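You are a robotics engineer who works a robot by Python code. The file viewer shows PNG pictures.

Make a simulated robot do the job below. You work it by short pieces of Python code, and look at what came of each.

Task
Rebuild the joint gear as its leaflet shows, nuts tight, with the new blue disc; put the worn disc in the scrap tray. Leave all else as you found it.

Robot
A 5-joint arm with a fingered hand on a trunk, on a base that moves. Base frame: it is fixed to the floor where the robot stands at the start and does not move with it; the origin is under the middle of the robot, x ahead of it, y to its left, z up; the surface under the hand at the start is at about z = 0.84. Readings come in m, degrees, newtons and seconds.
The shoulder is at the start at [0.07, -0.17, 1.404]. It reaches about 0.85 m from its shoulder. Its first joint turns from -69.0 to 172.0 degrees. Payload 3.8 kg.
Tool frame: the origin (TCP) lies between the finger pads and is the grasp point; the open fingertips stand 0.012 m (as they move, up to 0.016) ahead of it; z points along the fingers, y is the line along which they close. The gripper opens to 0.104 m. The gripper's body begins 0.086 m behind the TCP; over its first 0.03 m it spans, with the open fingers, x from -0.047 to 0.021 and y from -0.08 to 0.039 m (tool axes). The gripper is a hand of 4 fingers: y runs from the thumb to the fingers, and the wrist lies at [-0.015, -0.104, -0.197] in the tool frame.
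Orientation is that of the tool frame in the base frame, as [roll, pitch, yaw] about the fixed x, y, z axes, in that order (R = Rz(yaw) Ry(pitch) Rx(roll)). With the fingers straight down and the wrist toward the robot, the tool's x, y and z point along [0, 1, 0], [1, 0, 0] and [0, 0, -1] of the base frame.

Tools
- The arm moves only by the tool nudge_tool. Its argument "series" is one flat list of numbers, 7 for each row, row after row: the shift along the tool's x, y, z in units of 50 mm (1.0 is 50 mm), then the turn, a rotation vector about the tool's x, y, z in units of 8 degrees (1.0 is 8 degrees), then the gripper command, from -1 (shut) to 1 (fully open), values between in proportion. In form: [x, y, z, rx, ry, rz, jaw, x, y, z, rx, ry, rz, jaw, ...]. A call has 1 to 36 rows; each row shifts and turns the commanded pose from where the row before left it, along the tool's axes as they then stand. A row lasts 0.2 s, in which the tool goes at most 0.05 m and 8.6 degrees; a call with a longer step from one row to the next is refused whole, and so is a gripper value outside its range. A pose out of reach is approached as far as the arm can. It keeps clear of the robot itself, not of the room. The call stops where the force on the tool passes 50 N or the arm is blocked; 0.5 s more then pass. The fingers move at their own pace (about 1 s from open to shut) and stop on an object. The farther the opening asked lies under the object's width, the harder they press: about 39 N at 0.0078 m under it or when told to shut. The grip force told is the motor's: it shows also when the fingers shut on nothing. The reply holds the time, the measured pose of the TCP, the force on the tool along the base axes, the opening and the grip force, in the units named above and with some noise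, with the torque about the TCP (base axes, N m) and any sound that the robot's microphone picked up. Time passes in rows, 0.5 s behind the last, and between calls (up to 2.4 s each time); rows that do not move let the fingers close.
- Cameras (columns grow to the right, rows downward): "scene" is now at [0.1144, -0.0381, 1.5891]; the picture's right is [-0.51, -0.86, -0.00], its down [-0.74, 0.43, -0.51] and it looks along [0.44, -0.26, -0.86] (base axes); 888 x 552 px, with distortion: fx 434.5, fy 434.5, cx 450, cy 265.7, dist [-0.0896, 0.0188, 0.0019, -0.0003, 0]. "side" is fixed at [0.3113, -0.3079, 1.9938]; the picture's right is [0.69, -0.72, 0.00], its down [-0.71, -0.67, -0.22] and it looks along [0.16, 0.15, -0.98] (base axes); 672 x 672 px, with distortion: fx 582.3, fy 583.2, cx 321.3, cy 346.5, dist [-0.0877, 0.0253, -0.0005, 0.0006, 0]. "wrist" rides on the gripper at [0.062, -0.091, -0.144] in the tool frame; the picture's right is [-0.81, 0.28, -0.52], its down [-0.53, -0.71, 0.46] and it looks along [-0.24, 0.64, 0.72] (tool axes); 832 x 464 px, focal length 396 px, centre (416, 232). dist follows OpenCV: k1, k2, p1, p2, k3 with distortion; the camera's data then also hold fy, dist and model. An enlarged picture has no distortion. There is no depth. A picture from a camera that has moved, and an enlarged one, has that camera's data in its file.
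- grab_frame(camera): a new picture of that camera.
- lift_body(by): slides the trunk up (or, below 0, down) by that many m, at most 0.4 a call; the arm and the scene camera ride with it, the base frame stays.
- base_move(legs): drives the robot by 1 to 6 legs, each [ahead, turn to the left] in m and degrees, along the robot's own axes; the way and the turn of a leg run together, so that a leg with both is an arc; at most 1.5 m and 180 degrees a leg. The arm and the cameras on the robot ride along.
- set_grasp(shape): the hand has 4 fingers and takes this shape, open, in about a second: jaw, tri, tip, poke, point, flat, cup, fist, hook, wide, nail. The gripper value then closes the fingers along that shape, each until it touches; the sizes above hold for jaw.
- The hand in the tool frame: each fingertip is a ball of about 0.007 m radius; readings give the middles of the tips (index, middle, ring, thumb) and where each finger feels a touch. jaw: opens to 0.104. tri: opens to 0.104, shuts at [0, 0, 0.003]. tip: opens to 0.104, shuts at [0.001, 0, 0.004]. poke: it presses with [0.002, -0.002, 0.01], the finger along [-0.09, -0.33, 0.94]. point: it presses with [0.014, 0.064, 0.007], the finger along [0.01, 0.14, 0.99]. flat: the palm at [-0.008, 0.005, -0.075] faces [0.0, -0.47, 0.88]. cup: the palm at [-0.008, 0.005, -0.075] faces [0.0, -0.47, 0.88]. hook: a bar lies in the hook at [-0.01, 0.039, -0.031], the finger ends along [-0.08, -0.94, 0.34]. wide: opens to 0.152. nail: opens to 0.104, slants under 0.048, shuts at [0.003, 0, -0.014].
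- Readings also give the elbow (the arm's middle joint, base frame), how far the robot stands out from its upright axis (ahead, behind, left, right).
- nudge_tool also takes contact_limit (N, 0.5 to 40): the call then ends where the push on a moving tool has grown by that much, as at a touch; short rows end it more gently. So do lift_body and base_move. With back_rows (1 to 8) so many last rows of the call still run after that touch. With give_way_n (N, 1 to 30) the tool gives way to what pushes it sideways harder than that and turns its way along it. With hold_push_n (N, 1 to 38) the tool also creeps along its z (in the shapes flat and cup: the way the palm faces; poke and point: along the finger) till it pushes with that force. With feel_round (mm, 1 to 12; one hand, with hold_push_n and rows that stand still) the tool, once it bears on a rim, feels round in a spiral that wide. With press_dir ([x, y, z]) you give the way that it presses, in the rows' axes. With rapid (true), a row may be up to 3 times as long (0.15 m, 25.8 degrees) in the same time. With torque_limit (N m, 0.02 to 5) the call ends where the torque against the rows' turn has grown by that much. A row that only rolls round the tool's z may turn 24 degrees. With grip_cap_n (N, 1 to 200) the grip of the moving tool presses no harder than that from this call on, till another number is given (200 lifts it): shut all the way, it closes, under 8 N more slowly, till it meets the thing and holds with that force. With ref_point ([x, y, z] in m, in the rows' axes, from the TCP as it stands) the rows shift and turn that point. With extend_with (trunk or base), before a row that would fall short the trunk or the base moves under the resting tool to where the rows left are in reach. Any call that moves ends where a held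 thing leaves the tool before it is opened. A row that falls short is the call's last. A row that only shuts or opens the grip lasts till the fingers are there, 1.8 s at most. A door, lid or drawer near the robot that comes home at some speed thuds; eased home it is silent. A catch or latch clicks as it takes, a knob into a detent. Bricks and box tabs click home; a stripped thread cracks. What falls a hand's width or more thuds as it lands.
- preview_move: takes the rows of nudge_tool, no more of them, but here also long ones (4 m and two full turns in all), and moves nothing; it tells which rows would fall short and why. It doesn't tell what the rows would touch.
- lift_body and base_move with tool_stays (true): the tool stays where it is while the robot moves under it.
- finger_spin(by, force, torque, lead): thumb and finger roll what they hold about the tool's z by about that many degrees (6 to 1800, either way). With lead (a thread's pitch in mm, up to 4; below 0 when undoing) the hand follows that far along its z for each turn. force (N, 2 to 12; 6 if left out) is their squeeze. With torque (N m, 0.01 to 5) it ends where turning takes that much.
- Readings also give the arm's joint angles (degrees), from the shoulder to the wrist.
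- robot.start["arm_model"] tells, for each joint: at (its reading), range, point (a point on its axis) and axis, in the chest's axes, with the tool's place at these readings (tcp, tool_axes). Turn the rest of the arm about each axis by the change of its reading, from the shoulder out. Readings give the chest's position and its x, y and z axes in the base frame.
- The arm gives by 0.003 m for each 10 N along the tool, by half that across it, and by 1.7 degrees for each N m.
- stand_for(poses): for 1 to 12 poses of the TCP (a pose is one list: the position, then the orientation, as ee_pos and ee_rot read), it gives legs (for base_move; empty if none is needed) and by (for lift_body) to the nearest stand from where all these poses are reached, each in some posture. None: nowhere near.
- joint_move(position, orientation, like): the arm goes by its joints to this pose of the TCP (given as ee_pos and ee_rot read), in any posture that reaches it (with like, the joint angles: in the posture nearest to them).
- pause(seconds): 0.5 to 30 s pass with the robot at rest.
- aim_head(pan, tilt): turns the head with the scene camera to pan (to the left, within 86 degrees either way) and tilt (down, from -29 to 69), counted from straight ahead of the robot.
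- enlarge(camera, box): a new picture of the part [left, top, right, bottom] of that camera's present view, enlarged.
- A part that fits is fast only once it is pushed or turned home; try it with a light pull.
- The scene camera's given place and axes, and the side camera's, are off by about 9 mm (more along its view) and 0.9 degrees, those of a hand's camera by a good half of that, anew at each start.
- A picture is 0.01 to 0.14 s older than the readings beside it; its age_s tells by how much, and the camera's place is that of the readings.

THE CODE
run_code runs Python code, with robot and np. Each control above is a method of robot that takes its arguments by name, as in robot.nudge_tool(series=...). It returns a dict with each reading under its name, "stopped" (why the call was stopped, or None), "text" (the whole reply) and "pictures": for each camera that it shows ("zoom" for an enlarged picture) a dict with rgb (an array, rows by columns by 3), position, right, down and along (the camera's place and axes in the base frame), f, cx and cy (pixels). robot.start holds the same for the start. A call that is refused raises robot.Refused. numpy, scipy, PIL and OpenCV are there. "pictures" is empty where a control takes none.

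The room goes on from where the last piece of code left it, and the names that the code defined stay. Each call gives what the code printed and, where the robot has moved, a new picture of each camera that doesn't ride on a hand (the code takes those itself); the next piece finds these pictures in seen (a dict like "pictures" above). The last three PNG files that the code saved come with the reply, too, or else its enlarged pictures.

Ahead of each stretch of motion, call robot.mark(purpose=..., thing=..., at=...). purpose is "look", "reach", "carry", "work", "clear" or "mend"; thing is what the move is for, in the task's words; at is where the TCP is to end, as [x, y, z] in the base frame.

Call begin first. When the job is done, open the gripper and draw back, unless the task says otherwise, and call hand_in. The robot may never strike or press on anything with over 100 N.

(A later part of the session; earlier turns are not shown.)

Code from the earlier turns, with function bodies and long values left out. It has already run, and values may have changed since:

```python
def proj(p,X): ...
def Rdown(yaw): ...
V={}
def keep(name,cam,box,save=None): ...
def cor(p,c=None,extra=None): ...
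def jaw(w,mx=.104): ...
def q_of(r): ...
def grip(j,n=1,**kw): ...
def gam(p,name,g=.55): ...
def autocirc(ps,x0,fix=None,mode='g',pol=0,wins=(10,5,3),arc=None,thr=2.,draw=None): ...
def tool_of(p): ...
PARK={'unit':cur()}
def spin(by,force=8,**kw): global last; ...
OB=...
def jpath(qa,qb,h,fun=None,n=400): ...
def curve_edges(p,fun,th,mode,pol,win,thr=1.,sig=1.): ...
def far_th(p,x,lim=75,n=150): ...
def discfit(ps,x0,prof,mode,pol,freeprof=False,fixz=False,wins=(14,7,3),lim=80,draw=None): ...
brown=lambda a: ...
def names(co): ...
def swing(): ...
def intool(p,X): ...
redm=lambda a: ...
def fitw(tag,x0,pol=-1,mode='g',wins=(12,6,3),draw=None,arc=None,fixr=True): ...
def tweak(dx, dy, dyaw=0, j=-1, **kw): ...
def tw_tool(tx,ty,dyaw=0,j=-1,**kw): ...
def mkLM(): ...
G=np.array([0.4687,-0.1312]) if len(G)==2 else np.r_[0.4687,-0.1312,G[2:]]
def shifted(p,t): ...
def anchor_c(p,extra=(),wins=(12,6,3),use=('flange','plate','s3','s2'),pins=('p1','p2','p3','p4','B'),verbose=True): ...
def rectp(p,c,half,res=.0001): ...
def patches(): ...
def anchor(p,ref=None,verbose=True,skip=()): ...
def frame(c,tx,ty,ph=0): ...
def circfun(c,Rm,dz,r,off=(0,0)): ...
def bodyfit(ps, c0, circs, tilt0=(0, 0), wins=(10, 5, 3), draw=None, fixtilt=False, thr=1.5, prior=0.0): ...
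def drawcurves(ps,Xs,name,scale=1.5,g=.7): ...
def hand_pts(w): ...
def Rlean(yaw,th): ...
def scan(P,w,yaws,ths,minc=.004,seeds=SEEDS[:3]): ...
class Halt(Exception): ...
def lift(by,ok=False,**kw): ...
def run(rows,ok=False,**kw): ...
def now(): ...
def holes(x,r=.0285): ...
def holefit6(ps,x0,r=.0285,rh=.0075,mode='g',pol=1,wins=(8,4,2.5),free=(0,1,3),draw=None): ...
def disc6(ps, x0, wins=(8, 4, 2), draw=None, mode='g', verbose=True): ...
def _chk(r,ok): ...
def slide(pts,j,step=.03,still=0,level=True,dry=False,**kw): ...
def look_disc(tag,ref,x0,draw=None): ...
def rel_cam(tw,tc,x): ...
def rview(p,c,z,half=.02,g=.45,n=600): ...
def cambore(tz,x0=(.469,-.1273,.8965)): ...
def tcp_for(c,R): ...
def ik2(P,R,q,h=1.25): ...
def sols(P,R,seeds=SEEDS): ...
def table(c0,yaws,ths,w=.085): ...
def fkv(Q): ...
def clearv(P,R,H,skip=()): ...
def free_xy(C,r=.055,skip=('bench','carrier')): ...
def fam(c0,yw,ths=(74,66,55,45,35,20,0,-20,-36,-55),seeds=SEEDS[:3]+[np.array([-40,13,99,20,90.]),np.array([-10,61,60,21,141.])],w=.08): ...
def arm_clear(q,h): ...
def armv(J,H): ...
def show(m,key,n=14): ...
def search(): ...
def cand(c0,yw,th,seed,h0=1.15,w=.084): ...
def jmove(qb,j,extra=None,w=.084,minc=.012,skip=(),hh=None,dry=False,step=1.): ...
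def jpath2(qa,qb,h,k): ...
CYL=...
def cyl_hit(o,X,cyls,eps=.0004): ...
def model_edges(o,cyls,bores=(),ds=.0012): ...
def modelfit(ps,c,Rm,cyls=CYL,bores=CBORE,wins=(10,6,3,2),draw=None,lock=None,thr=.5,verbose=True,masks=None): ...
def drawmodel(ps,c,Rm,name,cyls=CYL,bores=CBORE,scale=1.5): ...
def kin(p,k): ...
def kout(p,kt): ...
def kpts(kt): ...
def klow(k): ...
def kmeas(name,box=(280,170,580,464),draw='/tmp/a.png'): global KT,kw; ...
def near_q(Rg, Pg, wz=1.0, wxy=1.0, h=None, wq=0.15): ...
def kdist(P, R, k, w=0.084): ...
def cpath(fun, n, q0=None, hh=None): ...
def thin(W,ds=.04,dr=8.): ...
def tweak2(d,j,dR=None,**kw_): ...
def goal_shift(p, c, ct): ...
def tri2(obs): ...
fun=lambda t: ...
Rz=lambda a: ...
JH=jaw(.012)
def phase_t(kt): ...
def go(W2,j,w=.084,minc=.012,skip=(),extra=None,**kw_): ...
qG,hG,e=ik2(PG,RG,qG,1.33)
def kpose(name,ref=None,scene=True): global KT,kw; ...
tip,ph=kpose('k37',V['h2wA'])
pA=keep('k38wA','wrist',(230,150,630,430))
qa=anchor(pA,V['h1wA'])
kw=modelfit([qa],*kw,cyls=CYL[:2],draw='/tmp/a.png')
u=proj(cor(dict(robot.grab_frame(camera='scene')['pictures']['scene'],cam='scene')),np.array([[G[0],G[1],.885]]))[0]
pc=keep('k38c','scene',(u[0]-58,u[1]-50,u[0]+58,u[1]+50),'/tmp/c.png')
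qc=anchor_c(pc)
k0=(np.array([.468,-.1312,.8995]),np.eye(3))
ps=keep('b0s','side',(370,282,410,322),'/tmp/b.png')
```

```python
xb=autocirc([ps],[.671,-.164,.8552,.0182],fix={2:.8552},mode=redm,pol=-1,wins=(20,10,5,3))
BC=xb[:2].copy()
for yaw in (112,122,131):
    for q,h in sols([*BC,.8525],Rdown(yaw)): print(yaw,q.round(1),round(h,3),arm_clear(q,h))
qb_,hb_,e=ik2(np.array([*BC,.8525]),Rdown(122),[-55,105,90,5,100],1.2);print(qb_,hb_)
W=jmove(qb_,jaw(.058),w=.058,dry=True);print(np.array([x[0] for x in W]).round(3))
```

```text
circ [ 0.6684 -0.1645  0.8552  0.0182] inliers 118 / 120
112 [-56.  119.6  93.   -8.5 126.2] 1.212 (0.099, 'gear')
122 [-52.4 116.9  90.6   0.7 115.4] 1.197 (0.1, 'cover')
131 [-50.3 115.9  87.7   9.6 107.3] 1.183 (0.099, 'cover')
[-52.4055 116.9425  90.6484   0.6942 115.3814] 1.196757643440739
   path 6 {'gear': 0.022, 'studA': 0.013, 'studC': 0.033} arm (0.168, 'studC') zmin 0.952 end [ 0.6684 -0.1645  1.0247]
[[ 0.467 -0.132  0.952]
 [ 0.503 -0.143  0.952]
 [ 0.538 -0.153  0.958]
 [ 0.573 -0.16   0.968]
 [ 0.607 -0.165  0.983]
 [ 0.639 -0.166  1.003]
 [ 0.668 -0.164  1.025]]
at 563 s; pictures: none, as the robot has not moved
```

```python
robot.mark(purpose='reach',thing='top bearing',at=[BC[0],BC[1],0.853])
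JBo=jaw(.058)
go(jpath(q_of(last),qb_,last['chest position'][2]),JBo,w=.058)
lift(-(now()[0][2]-0.878))
p=keep('b1w','wrist',(320,230,540,440))
BCIRC=[(0,.0182,redm,-1,None),(0,.0151,redm,1,None)]
xb=autocirc([p],[*BC,.8552,.0182],fix={3:.0182},mode=redm,pol=-1,wins=(20,10,5,3),draw='/tmp/a.png');print(intool(p,xb))
xb2=autocirc([p],[*BC,.8552,.0182],fix={2:.8552},mode=redm,pol=-1,wins=(20,10,5,3));print(intool(p,xb2))
xi=autocirc([p],[*xb[:3],.0151],fix={2:xb[2]},mode=redm,pol=1,wins=(10,5,3))
pg=keep('g39s','side',(282,326,338,382));gam(pg,'/tmp/b.png',.6)
u=proj(cor(dict(robot.grab_frame(camera='scene')['pictures']['scene'],cam='scene')),np.array([[G[0],G[1],.885]]))[0]
pc=keep('g39c','scene',(u[0]-75,u[1]-60,u[0]+75,u[1]+65),'/tmp/c.png')
```

```text
path 6 {'gear': 0.022, 'studA': 0.013, 'studC': 0.033} end [ 0.6684 -0.1645  1.0247]
clock: 565.1 | ee_pos: [0.6674, -0.1659, 1.0229] | ee_rot: [179.9, -0.4, 122.0] | wrist_force: [-0.3, 0.1, -0.1] | moment: [-0.04, -0.03, -0.02] | finger_gap: 0.0571 | grasp_force: 0.0 | fingertips: [[0.0001, 0.0365, 0.0049], [-0.0094, -0.0039, -0.0472], [-0.0252, -0.0071, -0.0557], [-0.0004, -0.0371, 0.0028]] | joint angles: [-52.3, 116.6, 0.0, 90.5, 0.0, 1.2, 115.3] | joints allow a turn about the tool's z of: [0.0, 0.0] | chest position: [-0.0015, -0.0005, 1.3671]
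clock: 567.3 | ee_pos: [0.6674, -0.1655, 0.8782] | ee_rot: [179.8, -0.4, 122.0] | wrist_force: [0.6, -0.3, 0.0] | moment: [-0.01, -0.01, -0.04] | finger_gap: 0.0571 | grasp_force: 0.1 | fingertips: [[0.0001, 0.0365, 0.0049], [-0.0094, -0.0039, -0.0472], [-0.0252, -0.0071, -0.0557], [-0.0004, -0.0371, 0.0028]] | joint angles: [-52.2, 116.4, 0.0, 90.5, 0.0, 1.2, 115.1] | chest position: [0.0006, 0.0002, 1.2234]
   circ [ 0.6689 -0.164   0.8554  0.0182] inliers 115 / 120
[0.0016 0.0029 0.0231]
   circ [ 0.669  -0.164   0.8552  0.0182] inliers 115 / 120
[0.0015 0.003  0.0232]
   circ [ 0.6691 -0.164   0.8554  0.0152] inliers 101 / 120
at 567 s; pictures: scene, side, a.png, b.png, c.png
```

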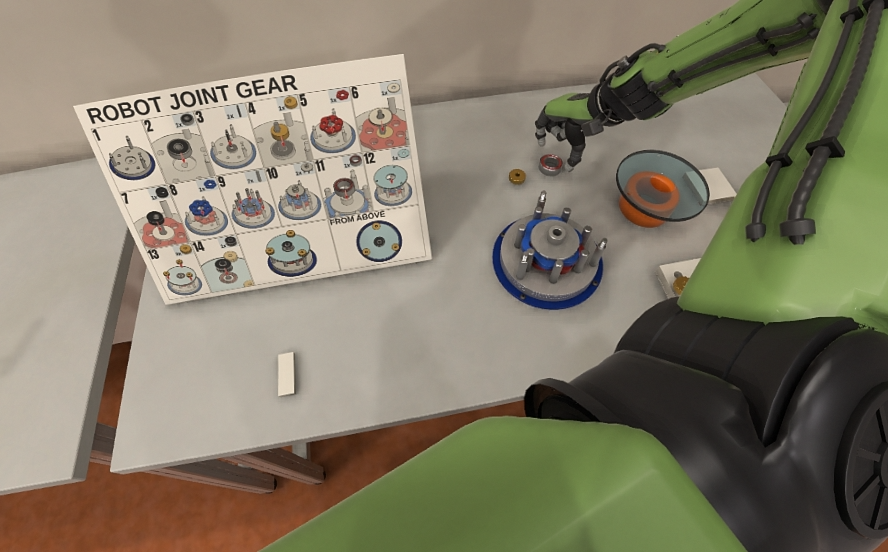

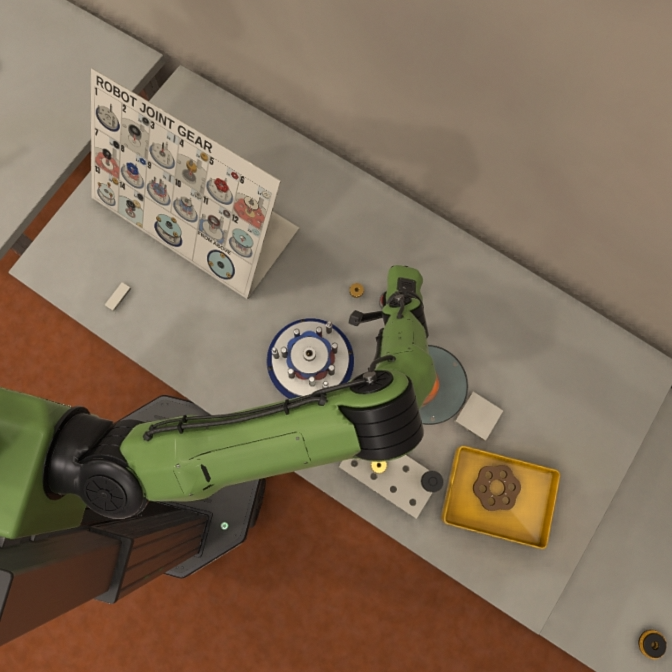

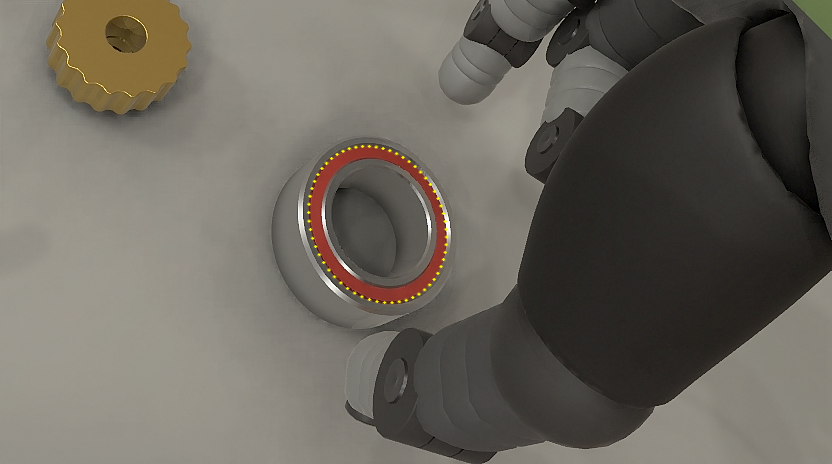

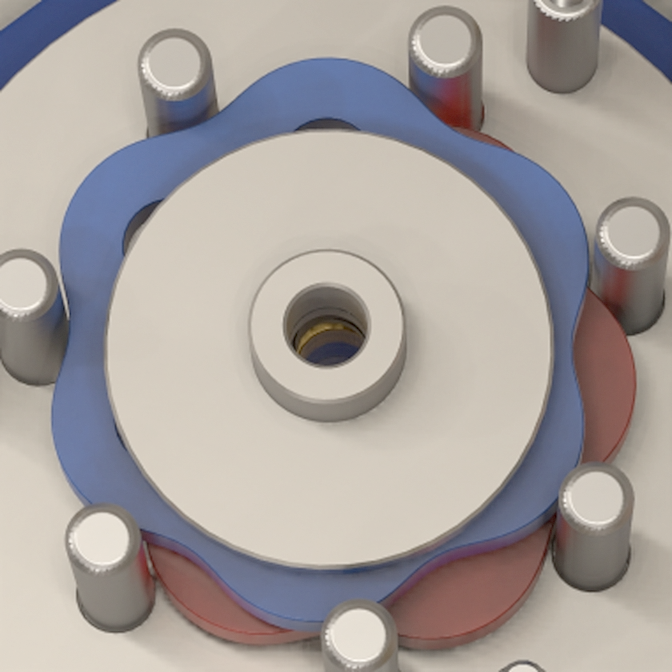

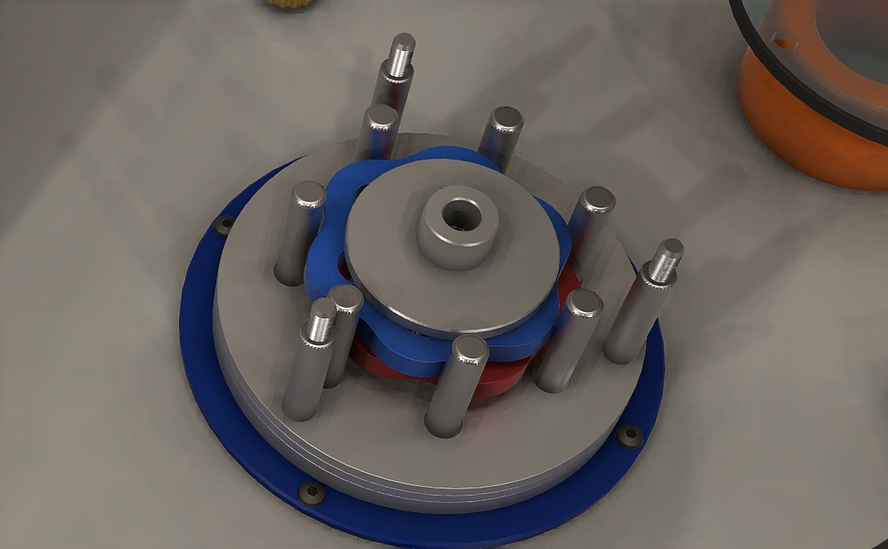

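```python
qc=anchor_c(pc);kk=modelfit([pg,qc],*k0,cyls=CYL[:2],wins=(8,4,2));kk=modelfit([pg],*k0,cyls=CYL[:2],wins=(8,4,2),lock=[0,0,1,1,1,1])
s=goal_shift(p,xb[:3],[0.0005,0.0002,-0.0022]);print(s)
dz=tweak2(s,JBo)
def bmeas(name,x0,draw=None):
    p=keep(name,'wrist',(320,230,540,440));x=autocirc([p],[*x0[:3],.0182],fix={3:.0182},mode=redm,pol=-1,wins=(20,10,5,3),draw=draw);print('   in tool',intool(p,x).round(4));return p,x
p,xb=bmeas('b2w',xb);s=goal_shift(p,xb[:3],[0.0005,0.0002,-0.0022]);print(s)
lift(s[2],contact_limit=4)
p,xb=bmeas('b3w',xb,'/tmp/a.png')
```

```text
t mm [-0.   -0.56  0.01] [(51, 83, 0.06), (10, 63, 0.48), (17, 30, 0.05), (20, 30, 0.02)]
   model [ 0.4673 -0.1313  0.9004] axis [-0.    -0.001  1.   ] psi 0.1 pin0 az -19.7 inl 374 / 517 
   model [ 0.4673 -0.1312  0.8995] axis [ 0. -0.  1.] psi 0.0 pin0 az -0.0 inl 137 / 232 
[ 0.0017  0.0025 -0.0252]
   tweak2 dz mm 2.21
clock: 567.9 | ee_pos: [0.6699, -0.163, 0.8811] | ee_rot: [179.9, -0.4, 122.0] | wrist_force: [0.6, -0.1, -0.3] | moment: [0.01, -0.01, 0.02] | finger_gap: 0.0571 | grasp_force: 0.1 | fingertips: [[0.0001, 0.0365, 0.0049], [-0.0094, -0.0039, -0.0472], [-0.0252, -0.0071, -0.0557], [-0.0004, -0.0371, 0.0028]] | joint angles: [-52.3, 117.0, 0.0, 90.5, 0.0, 1.1, 115.7] | joints allow a turn about the tool's z of: [0.0, 0.0] | chest position: [0.0009, 0.0003, 1.2234]
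   circ [ 0.6696 -0.164   0.8539  0.0182] inliers 116 / 120
   in tool [-0.0003  0.0007  0.0248]
[ 0.0007 -0.0002 -0.027 ]
clock: 570.1 | ee_pos: [0.6706, -0.1635, 0.8534] | ee_rot: [179.9, -0.4, 122.0] | wrist_force: [-0.7, -0.9, 0.2] | moment: [0.03, 0.01, 0.0] | finger_gap: 0.0571 | grasp_force: 0.0 | fingertips: [[0.0001, 0.0365, 0.0049], [-0.0094, -0.0039, -0.0472], [-0.0252, -0.0071, -0.0557], [-0.0004, -0.0371, 0.0028]] | joint angles: [-52.2, 117.1, 0.0, 90.4, 0.0, 1.3, 115.7] | chest position: [0.0008, 0.0006, 1.1974]
   circ [ 0.6705 -0.1644  0.8541  0.0182] inliers 111 / 120
   in tool [-0.0001  0.0007 -0.0018]
at 570 s; pictures: scene, side, a.png
```

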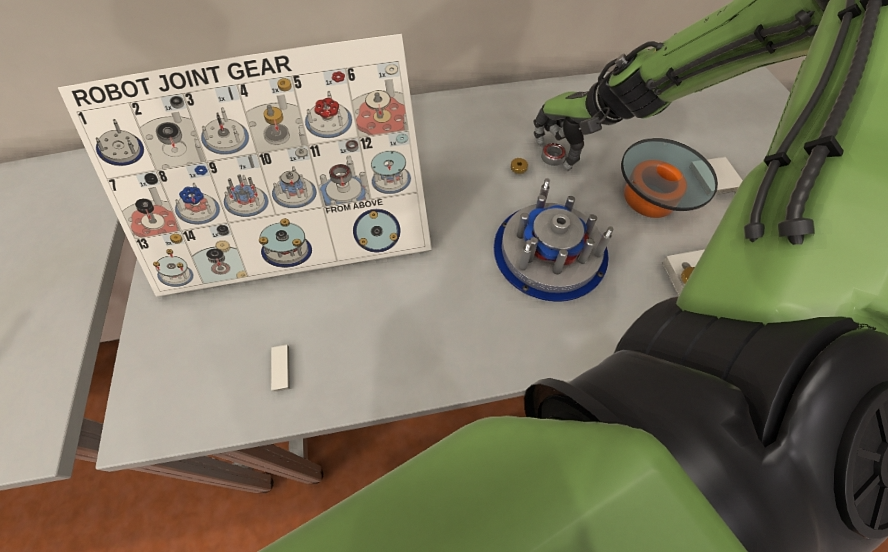

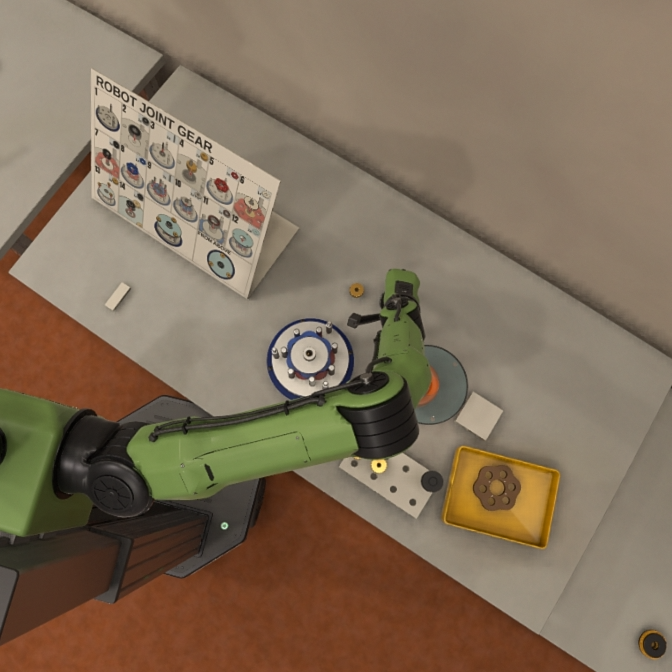

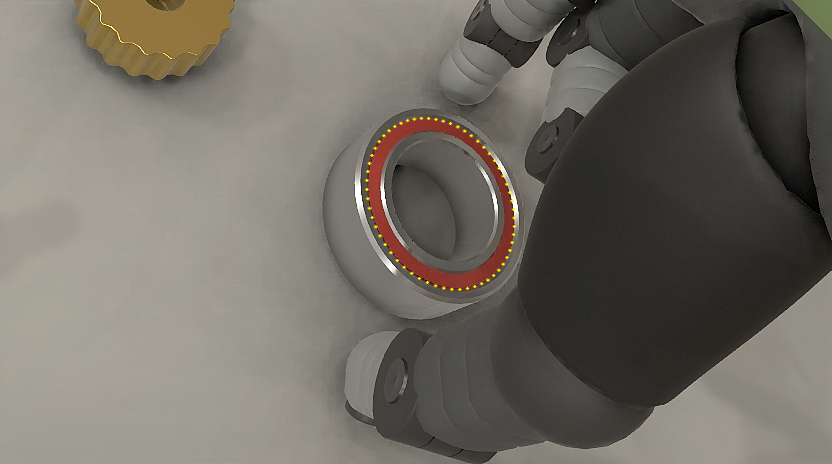

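```python
JB=jaw(.031)
grip(JB,2,grip_cap_n=7)
robot.mark(purpose='carry',thing='top bearing',at=[0.4673,-0.1313,0.915])
lift(0.012)
BCIRC=[(0,.0182,redm,-1,None),(0,.0152,redm,1,None)]
def bfit(p,c0,draw=None):
    x=bodyfit([p],c0,BCIRC,wins=(14,7,3),draw=draw);print('   in tool',intool(p,x).round(4));return x
p=keep('b4w','wrist',(320,230,540,440));P,R=tool_of(p);BT=np.array([.0003,.0007,-.0018]);xb=bfit(p,P+R@BT,'/tmp/a.png');BT=intool(p,xb)
```

```text
clock: 571.4 | ee_pos: [0.6703, -0.1633, 0.8534] | ee_rot: [179.9, -0.4, 122.0] | wrist_force: [-0.6, -0.2, -0.6] | mean force: [-0.14, 0.05, -0.1] | moment: [0.02, 0.02, 0.03] | finger_gap: 0.039 | grasp_force: 8.0 | fingertips: [[0.0003, 0.0253, 0.0043], [-0.0092, -0.0043, -0.0542], [-0.0245, -0.0063, -0.0625], [0.0001, -0.0268, 0.0032]] | touch: [[0.0013, 0.02, 0.0044], -, -, [-0.0001, -0.0208, 0.0032]] | joint angles: [-52.2, 117.0, 0.0, 90.4, 0.0, 1.3, 115.7] | joints allow a turn about the tool's z of: [0.0, 0.0] | chest position: [0.0007, 0.0008, 1.1975]
clock: 572.3 | ee_pos: [0.6706, -0.1645, 0.8653] | ee_rot: [179.8, -0.5, 122.0] | wrist_force: [0.6, 0.0, -0.2] | moment: [0.0, 0.01, -0.02] | finger_gap: 0.039 | grasp_force: 6.8 | fingertips: [[0.0003, 0.0253, 0.0043], [-0.0094, -0.0036, -0.0579], [-0.0254, -0.006, -0.0646], [0.0001, -0.0268, 0.0032]] | touch: [[0.001, 0.0202, 0.0042], -, -, [0.0002, -0.0211, 0.003]] | joint angles: [-52.1, 117.0, 0.0, 90.5, 0.0, 1.3, 115.7] | chest position: [0.0006, 0.0004, 1.2079]
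   body [ 0.6704 -0.164   0.8654] tilt(x,y) deg [-0.08 -0.05] [(52, 58), (36, 50)]
   in tool [ 0.0002  0.0008 -0.0017]
at 572 s; pictures: scene, side, a.png
```

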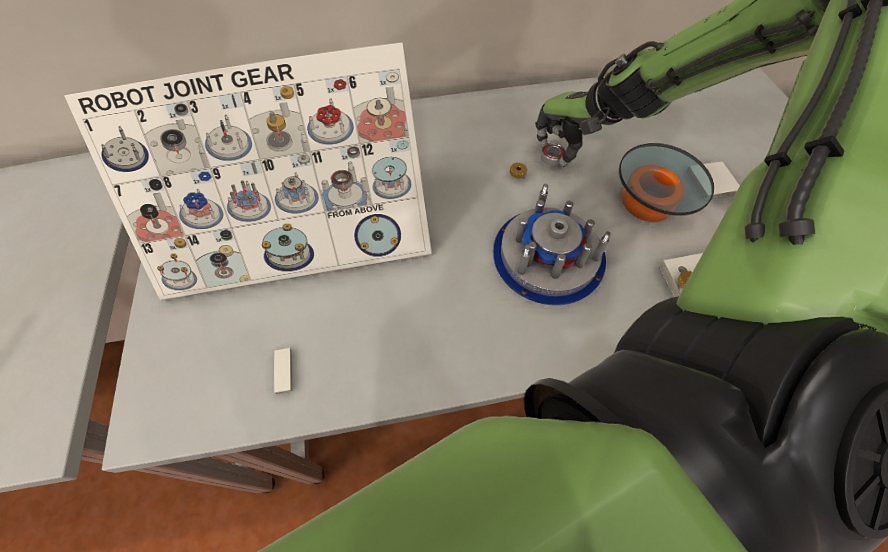

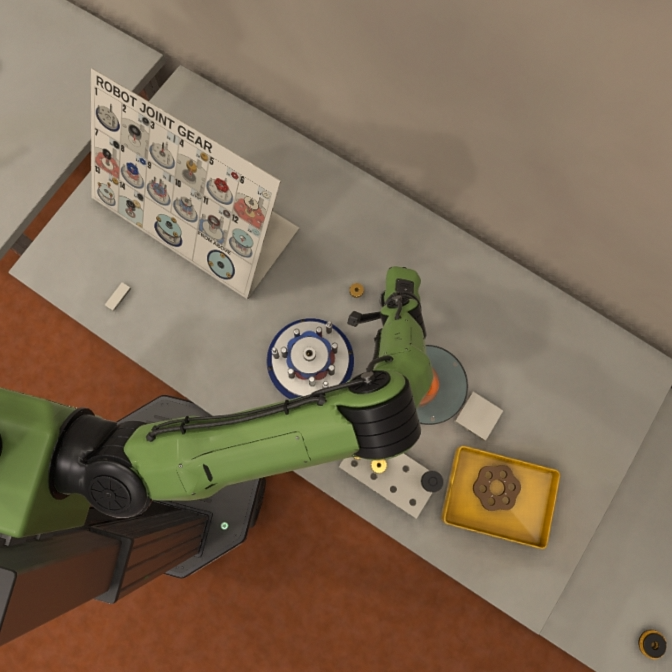

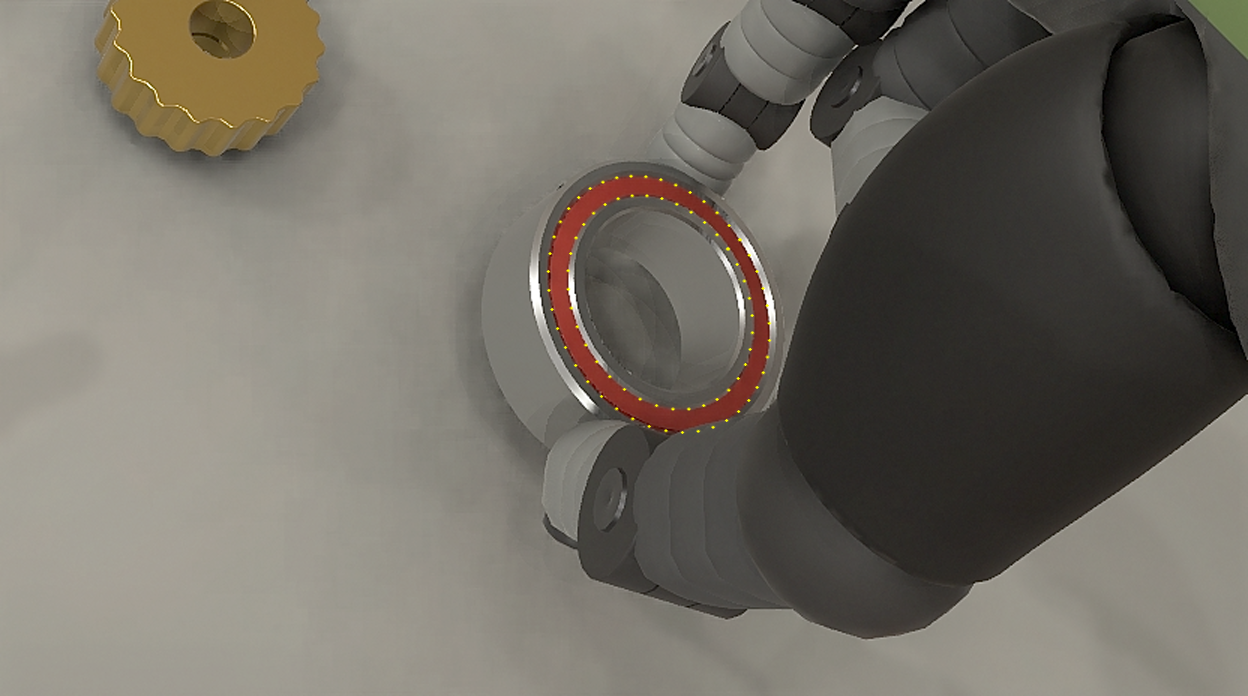

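```python
OB.pop('brg',None)
HC=np.array([0.4674,-0.1313]);RB=Rdown(122);PB=np.array([*HC,0.917])-RB@BT;qb2,hb2,e=ik2(PB,RB,qG,1.33);print(PB,qb2,hb2)
t=np.linspace(0,2*np.pi,16,endpoint=False);bp=np.c_[.021*np.cos(t),.021*np.sin(t),0*t+.014,0*t]
lift(hb2+0.046-last['chest position'][2])
go(jpath(q_of(last),qb2,last['chest position'][2]),JB,w=.039,extra=bp,minc=.01)
lift(-(now()[0][2]-0.937))
def bpose(name,ref=None):
    global BT
    pA=keep(name+'wA','wrist',(230,150,630,430));qa=anchor(pA,ref);p=keep(name+'w','wrist',(320,230,540,440));p=shifted(p,tool_of(qa)[0]-tool_of(p)[0]);P,R=tool_of(p)
    x=bfit(p,P+R@BT,'/tmp/a.png');BT=intool(p,x)
    u=proj(cor(dict(robot.grab_frame(camera='scene')['pictures']['scene'],cam='scene')),np.array([[G[0],G[1],.885]]))[0]
    pc=keep(name+'c','scene',(u[0]-58,u[1]-55,u[0]+58,u[1]+45),'/tmp/c.png');qc=anchor_c(pc)
    xc=autocirc([qc],[*x[:3],.0182],fix={2:x[2],3:.0182},mode=redm,pol=-1,wins=(10,5,3))
    xj=autocirc([qc,p],[*x[:3],.0182],fix={3:.0182},mode=redm,pol=-1,wins=(10,5,3))
    for q_ in ([qa],[qc],[qa,qc]): modelfit(q_,np.array([*HC,.9]),np.eye(3),cyls=CYL[:1],bores=(),wins=(5,3,2),lock=[0,0,len(q_)==1,1,1,1])
    print('   off mm',((x[:2]-HC)*1000).round(2));return x,xc
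xb,xc=bpose('b5',V['h1wA'])
```

```text
[ 0.4668 -0.1319  0.9153] [-53.0295  89.294  125.9428 -34.7447  87.7264] 1.3347960771225995
clock: 574.8 | ee_pos: [0.6699, -0.1649, 1.0386] | ee_rot: [179.9, -0.1, 121.8] | wrist_force: [0.1, 0.2, -0.9] | moment: [-0.03, -0.02, 0.02] | finger_gap: 0.039 | grasp_force: 6.9 | fingertips: [[0.0003, 0.0253, 0.0043], [-0.0094, -0.0036, -0.0579], [-0.0254, -0.006, -0.0646], [0.0001, -0.0268, 0.0032]] | touch: [[0.0011, 0.0205, 0.0036], -, -, [0.0002, -0.0209, 0.0038]] | joint angles: [-52.3, 117.1, 0.0, 90.8, 0.0, 0.5, 115.7] | chest position: [0.0001, -0.001, 1.3823]
   path 6 {'gear': 0.03, 'studA': 0.025} end [ 0.4668 -0.1319  0.9628]
clock: 576.6 | ee_pos: [0.4668, -0.1333, 0.961] | ee_rot: [-179.8, -0.2, 122.2] | wrist_force: [-0.1, -0.2, -1.2] | moment: [0.01, 0.01, 0.04] | finger_gap: 0.0389 | grasp_force: 6.9 | fingertips: [[0.0003, 0.0253, 0.0043], [-0.0094, -0.0036, -0.0579], [-0.0254, -0.006, -0.0646], [0.0001, -0.0268, 0.0032]] | touch: [[0.001, 0.0198, 0.0042], -, -, [0.0002, -0.0207, 0.0032]] | joint angles: [-53.2, 89.2, 0.0, 125.6, 0.0, -34.2, 87.5] | joints allow a turn about the tool's z of: [0.0, 0.0] | chest position: [0.0005, -0.0005, 1.3833]
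clock: 577.3 | ee_pos: [0.4673, -0.1324, 0.9379] | ee_rot: [-179.9, -0.3, 122.2] | wrist_force: [-0.2, -0.2, -0.7] | moment: [0.0, 0.0, 0.04] | finger_gap: 0.0389 | grasp_force: 7.5 | fingertips: [[0.0003, 0.0253, 0.0043], [-0.0094, -0.0036, -0.0579], [-0.0254, -0.006, -0.0646], [0.0001, -0.0268, 0.0032]] | touch: [[0.0008, 0.0207, 0.0044], -, -, [0.0005, -0.0213, 0.0021]] | joint angles: [-53.2, 89.3, 0.0, 125.7, 0.0, -34.1, 87.7] | chest position: [0.0013, -0.0006, 1.3593]
   anchor t [ 0.39 -0.36  0.52] TCP [ 0.4665 -0.1339  0.9378] [('B', 0.91, 0.03), ('Bs', 0.86, 0.02), ('Bb', 0.97, 0.09), ('p1', 0.97, 0.1), ('p2', 0.78, 0.12), ('p3', 0.87, 0.42)]
   body [ 0.4671 -0.1333  0.9393] tilt(x,y) deg [-0.26  0.05] [(51, 58), (32, 50)]
   in tool [ 0.0001  0.0008 -0.0016]
   t mm [ 0.34 -0.37  2.41] [(50, 59, 0.02), (18, 81, 0.2), (3, 11, 0.64), (12, 30, 0.02)]
   circ [ 0.4678 -0.1344  0.9393  0.0182] inliers 105 / 120
   circ [ 0.4671 -0.1334  0.9393  0.0182] inliers 107 / 180
   model [ 0.4688 -0.1313  0.9   ] axis [0. 0. 1.] psi 0.0 pin0 az -0.0 inl 89 / 132 tool [0.0007 0.0034 0.0378] axis_t [ 0.006 -0.002 -1.   ]
   model [ 0.4676 -0.1314  0.9   ] axis [-0.  0.  1.] psi 0.0 pin0 az -0.0 inl 114 / 131 
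   model [ 0.4673 -0.1313  0.9004] axis [-0.  0.  1.] psi 0.0 pin0 az -0.0 inl 186 / 263 tool [0.0016 0.0021 0.0374] axis_t [ 0.006 -0.002 -1.   ]
   off mm [-0.26 -2.02]
at 577 s; pictures: scene, side, a.png, c.png
```

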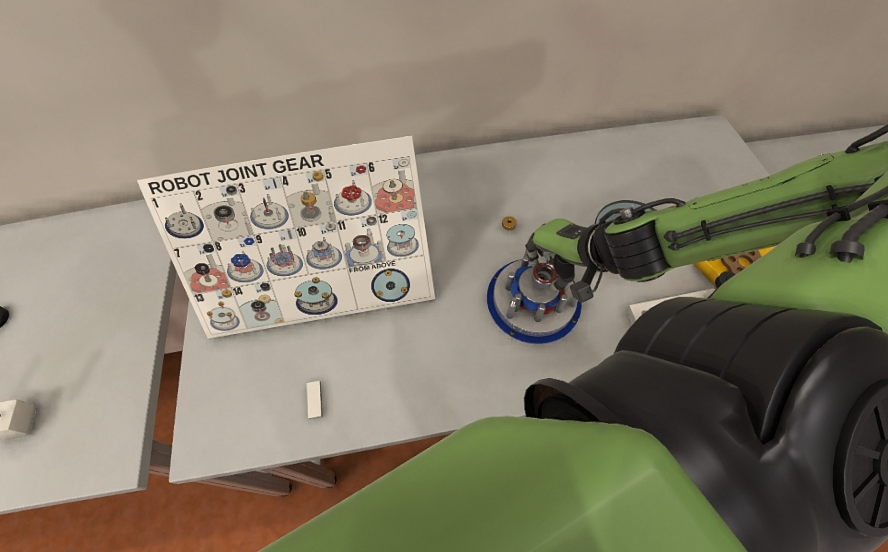

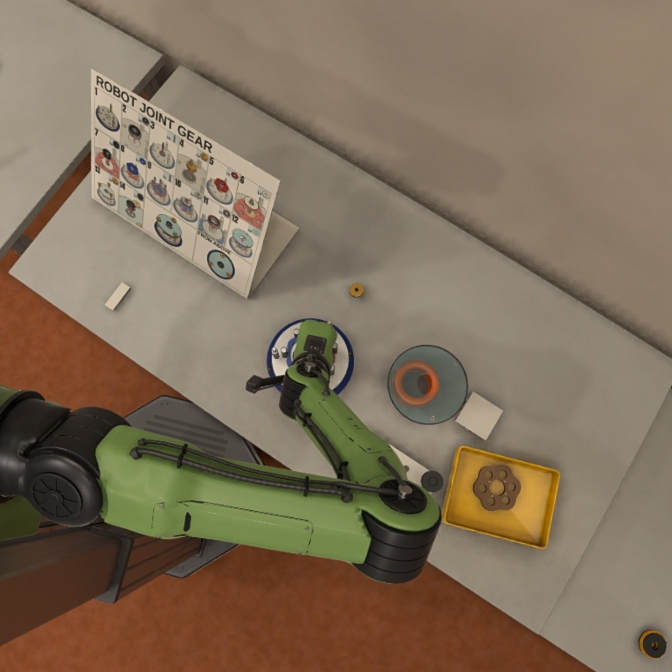

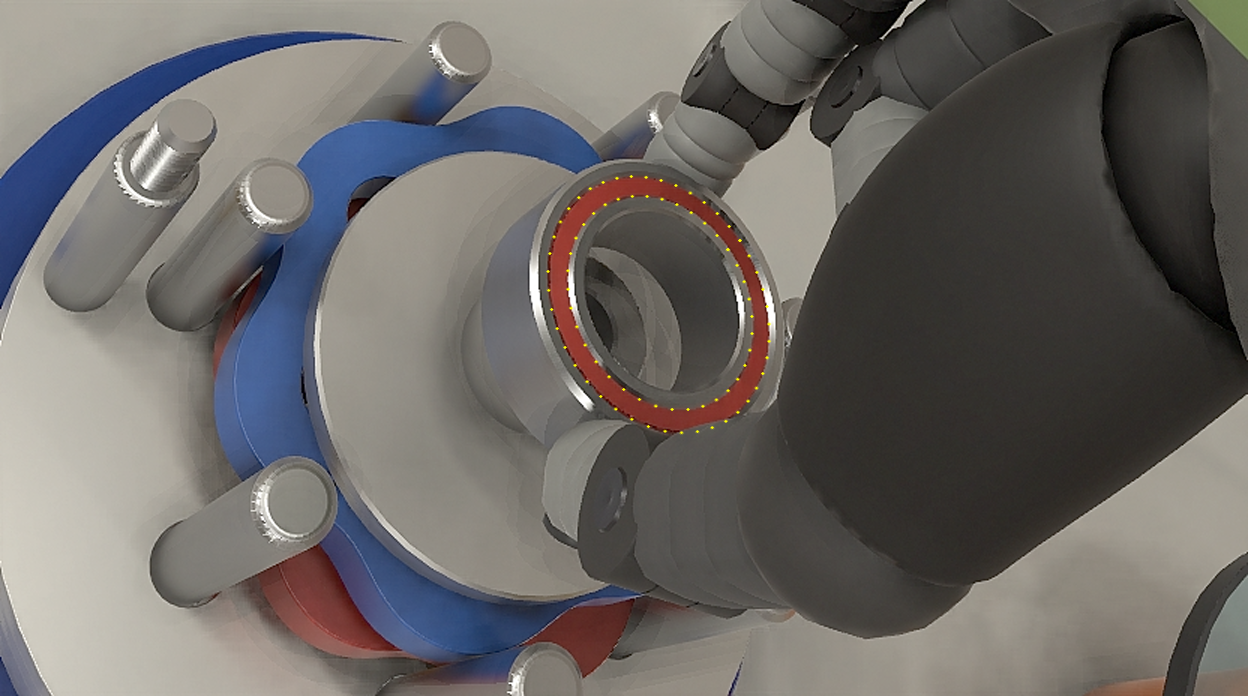

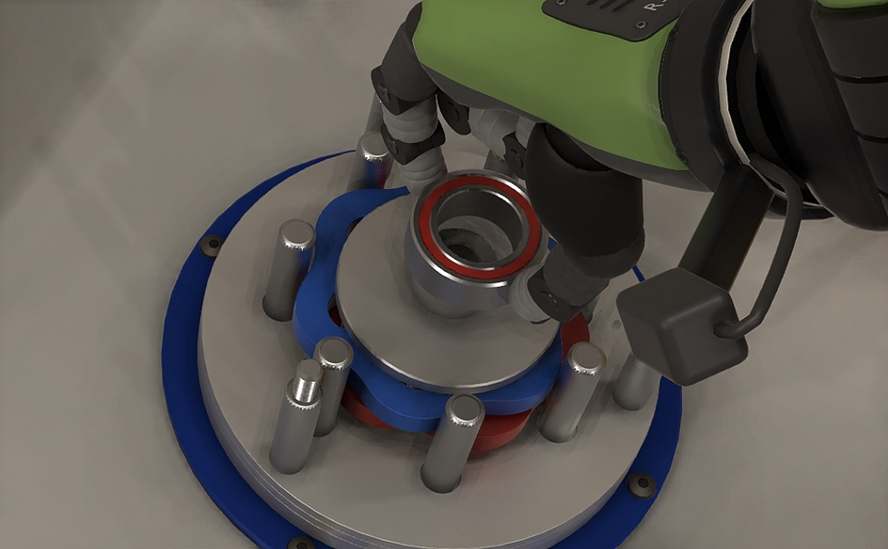

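```python
dz=tweak2([.0005,.0023],JB)
lift(-(dz+0.003))
xb,xc=bpose('b6',V['h1wA'])
```

```text
tweak2 dz mm 2.45
clock: 577.8 | ee_pos: [0.4653, -0.1314, 0.9422] | ee_rot: [-179.8, -0.3, 122.2] | wrist_force: [-1.7, 0.7, -0.9] | moment: [0.0, -0.02, 0.0] | finger_gap: 0.0389 | grasp_force: 6.9 | fingertips: [[0.0003, 0.0253, 0.0043], [-0.0094, -0.0036, -0.0579], [-0.0254, -0.006, -0.0646], [0.0001, -0.0268, 0.0032]] | touch: [[0.0011, 0.0187, 0.0038], -, -, [0.0003, -0.0209, 0.0025]] | joint angles: [-53.2, 89.9, 0.0, 126.0, 0.0, -34.5, 88.2] | joints allow a turn about the tool's z of: [0.0, 0.0] | chest position: [0.0013, -0.0002, 1.3597]
clock: 578.4 | ee_pos: [0.4667, -0.1302, 0.9354] | ee_rot: [-179.8, -0.3, 122.2] | wrist_force: [0.7, 0.6, -0.7] | moment: [-0.02, -0.01, 0.0] | finger_gap: 0.0389 | grasp_force: 6.5 | fingertips: [[0.0003, 0.0253, 0.0043], [-0.0094, -0.0036, -0.0579], [-0.0254, -0.006, -0.0646], [0.0001, -0.0268, 0.0032]] | touch: [[0.001, 0.0194, 0.0039], -, -, [0.0001, -0.0208, 0.0032]] | joint angles: [-53.2, 90.2, 0.0, 126.2, 0.0, -34.6, 88.5] | chest position: [0.0002, -0.0003, 1.3533]
   anchor t [ 0.34 -0.53  0.23] TCP [ 0.4664 -0.131   0.9352] [('B', 0.85, 0.03), ('Bs', 0.9, 0.01), ('Bb', 0.97, 0.13), ('p1', 0.97, 0.1), ('p2', 0.79, 0.1), ('p3', 0.87, 0.45)]
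   body [ 0.4671 -0.1305  0.9367] tilt(x,y) deg [-0.46  0.1 ] [(52, 58), (32, 50)]
   in tool [ 0.0001  0.0008 -0.0015]
   t mm [ 0.4  -0.47  1.04] [(47, 60, 0.01), (16, 79, 0.26), (3, 13, 0.7), (10, 30, 0.0)]
   circ [ 0.4673 -0.1311  0.9367  0.0182] inliers 107 / 120
   circ [ 0.4671 -0.131   0.937   0.0182] inliers 138 / 220
   model [ 0.4689 -0.1314  0.9   ] axis [0. 0. 1.] psi 0.0 pin0 az -0.0 inl 86 / 128 tool [-0.0019  0.002   0.0351] axis_t [ 0.005 -0.004 -1.   ]
   model [ 0.4676 -0.1313  0.9   ] axis [ 0. -0.  1.] psi 0.0 pin0 az 0.0 inl 113 / 136 
   model [ 0.4674 -0.1311  0.8999] axis [ 0. -0.  1.] psi 0.0 pin0 az -0.0 inl 193 / 259 tool [-0.0008  0.0009  0.0353] axis_t [ 0.005 -0.004 -1.   ]
   off mm [-0.34  0.84]
at 578 s; pictures: scene, side, a.png, c.png
```

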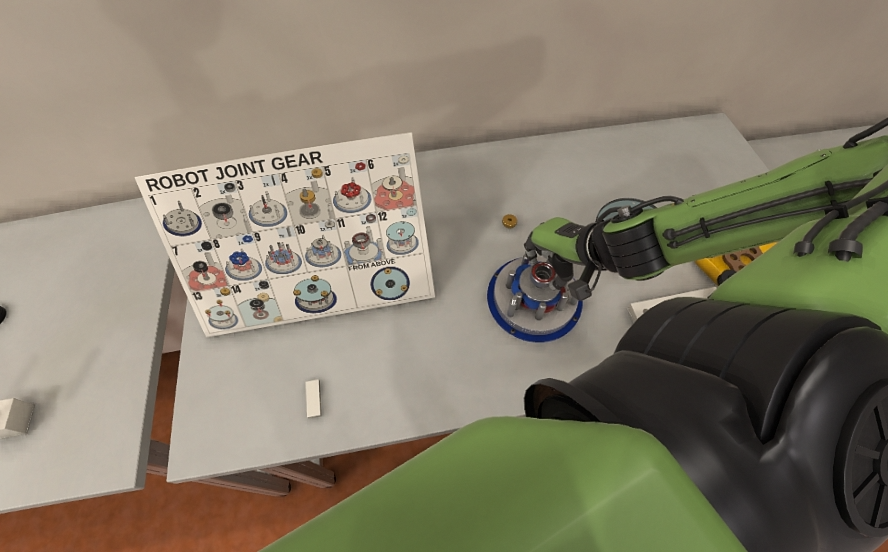

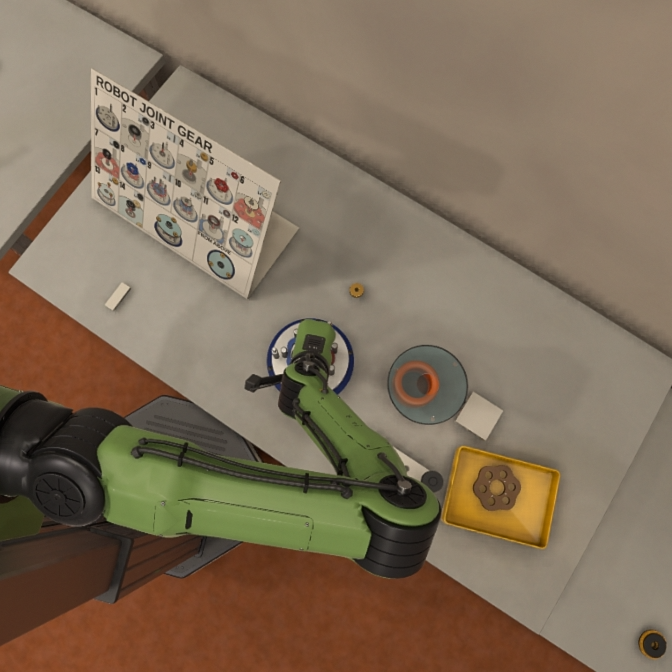

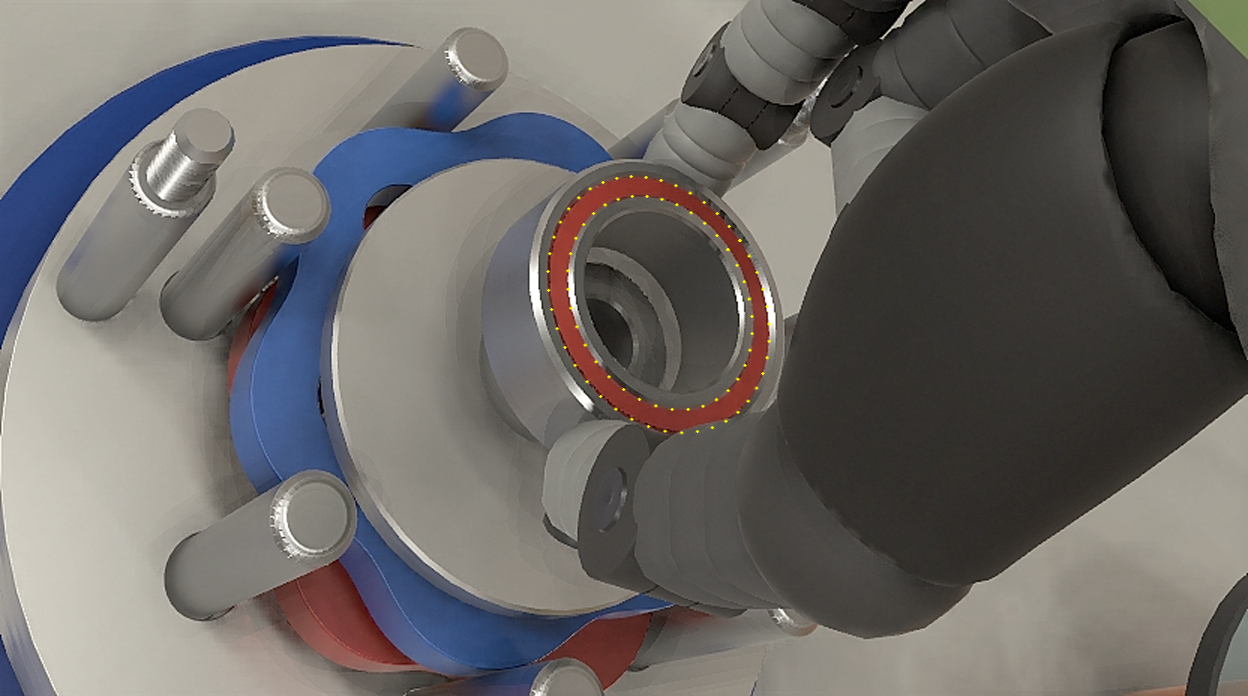

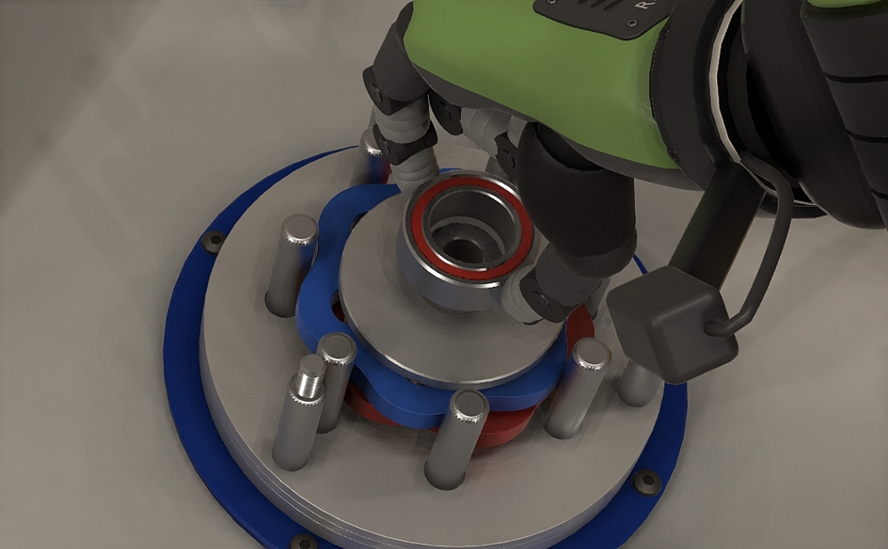

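```python
r=lift(-0.022,ok=True,contact_limit=2.5)
xb,xc=bpose('b7',V['h2wA'])
```

```text
clock: 580.4 | ee_pos: [0.4665, -0.1295, 0.9168] | ee_rot: [-179.8, -0.3, 122.2] | wrist_force: [-0.5, -0.4, -0.4] | moment: [0.0, 0.0, 0.02] | finger_gap: 0.039 | grasp_force: 7.7 | fingertips: [[0.0003, 0.0253, 0.0043], [-0.0094, -0.0036, -0.0579], [-0.0254, -0.006, -0.0646], [0.0001, -0.0268, 0.0032]] | touch: [[0.0006, 0.0197, 0.0038], -, -, [-0.0004, -0.0203, 0.0031]] | joint angles: [-53.2, 90.1, 0.0, 126.0, 0.0, -34.4, 88.4] | chest position: [0.0004, -0.0007, 1.3348] | stopped: the force on the tool changed by as much as was asked; the commanded pose is now the measured one
   anchor t [-1.47  0.06  0.07] TCP [ 0.4669 -0.1311  0.9155] [('s3', 0.96, 0.16), ('B', 0.91, 0.09), ('Bs', 0.94, 0.07), ('Bb', 0.98, 0.12), ('p1', 0.97, 0.14), ('p2', 0.77, 0.06), ('p3', 0.84, 0.4)]
   body [ 0.4675 -0.1305  0.9171] tilt(x,y) deg [-0.59 -0.09] [(52, 58), (37, 50)]
   in tool [ 0.0001  0.0008 -0.0016]
   t mm [ 0.25 -0.36 -0.09] [(51, 61, -0.01), (16, 73, 0.36), (3, 11, 0.63), (11, 30, -0.06)]
   circ [ 0.4676 -0.1312  0.9171  0.0182] inliers 101 / 120
   circ [ 0.4671 -0.1309  0.9179  0.0182] inliers 136 / 229
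   model [ 0.4664 -0.1309  0.9   ] axis [ 0. -0.  1.] psi 0.0 pin0 az -0.0 inl 118 / 130 tool [ 0.0003 -0.0002  0.0155] axis_t [ 0.005 -0.003 -1.   ]
   model [ 0.4669 -0.1312  0.9   ] axis [-0.  0.  1.] psi 0.0 pin0 az 0.0 inl 106 / 117 
   model [ 0.4665 -0.131   0.9002] axis [ 0. -0.  1.] psi 0.0 pin0 az -0.0 inl 206 / 250 tool [ 0.0002 -0.0002  0.0153] axis_t [ 0.005 -0.003 -1.   ]
   off mm [0.11 0.77]
at 580 s; pictures: scene, side, a.png, c.png
```

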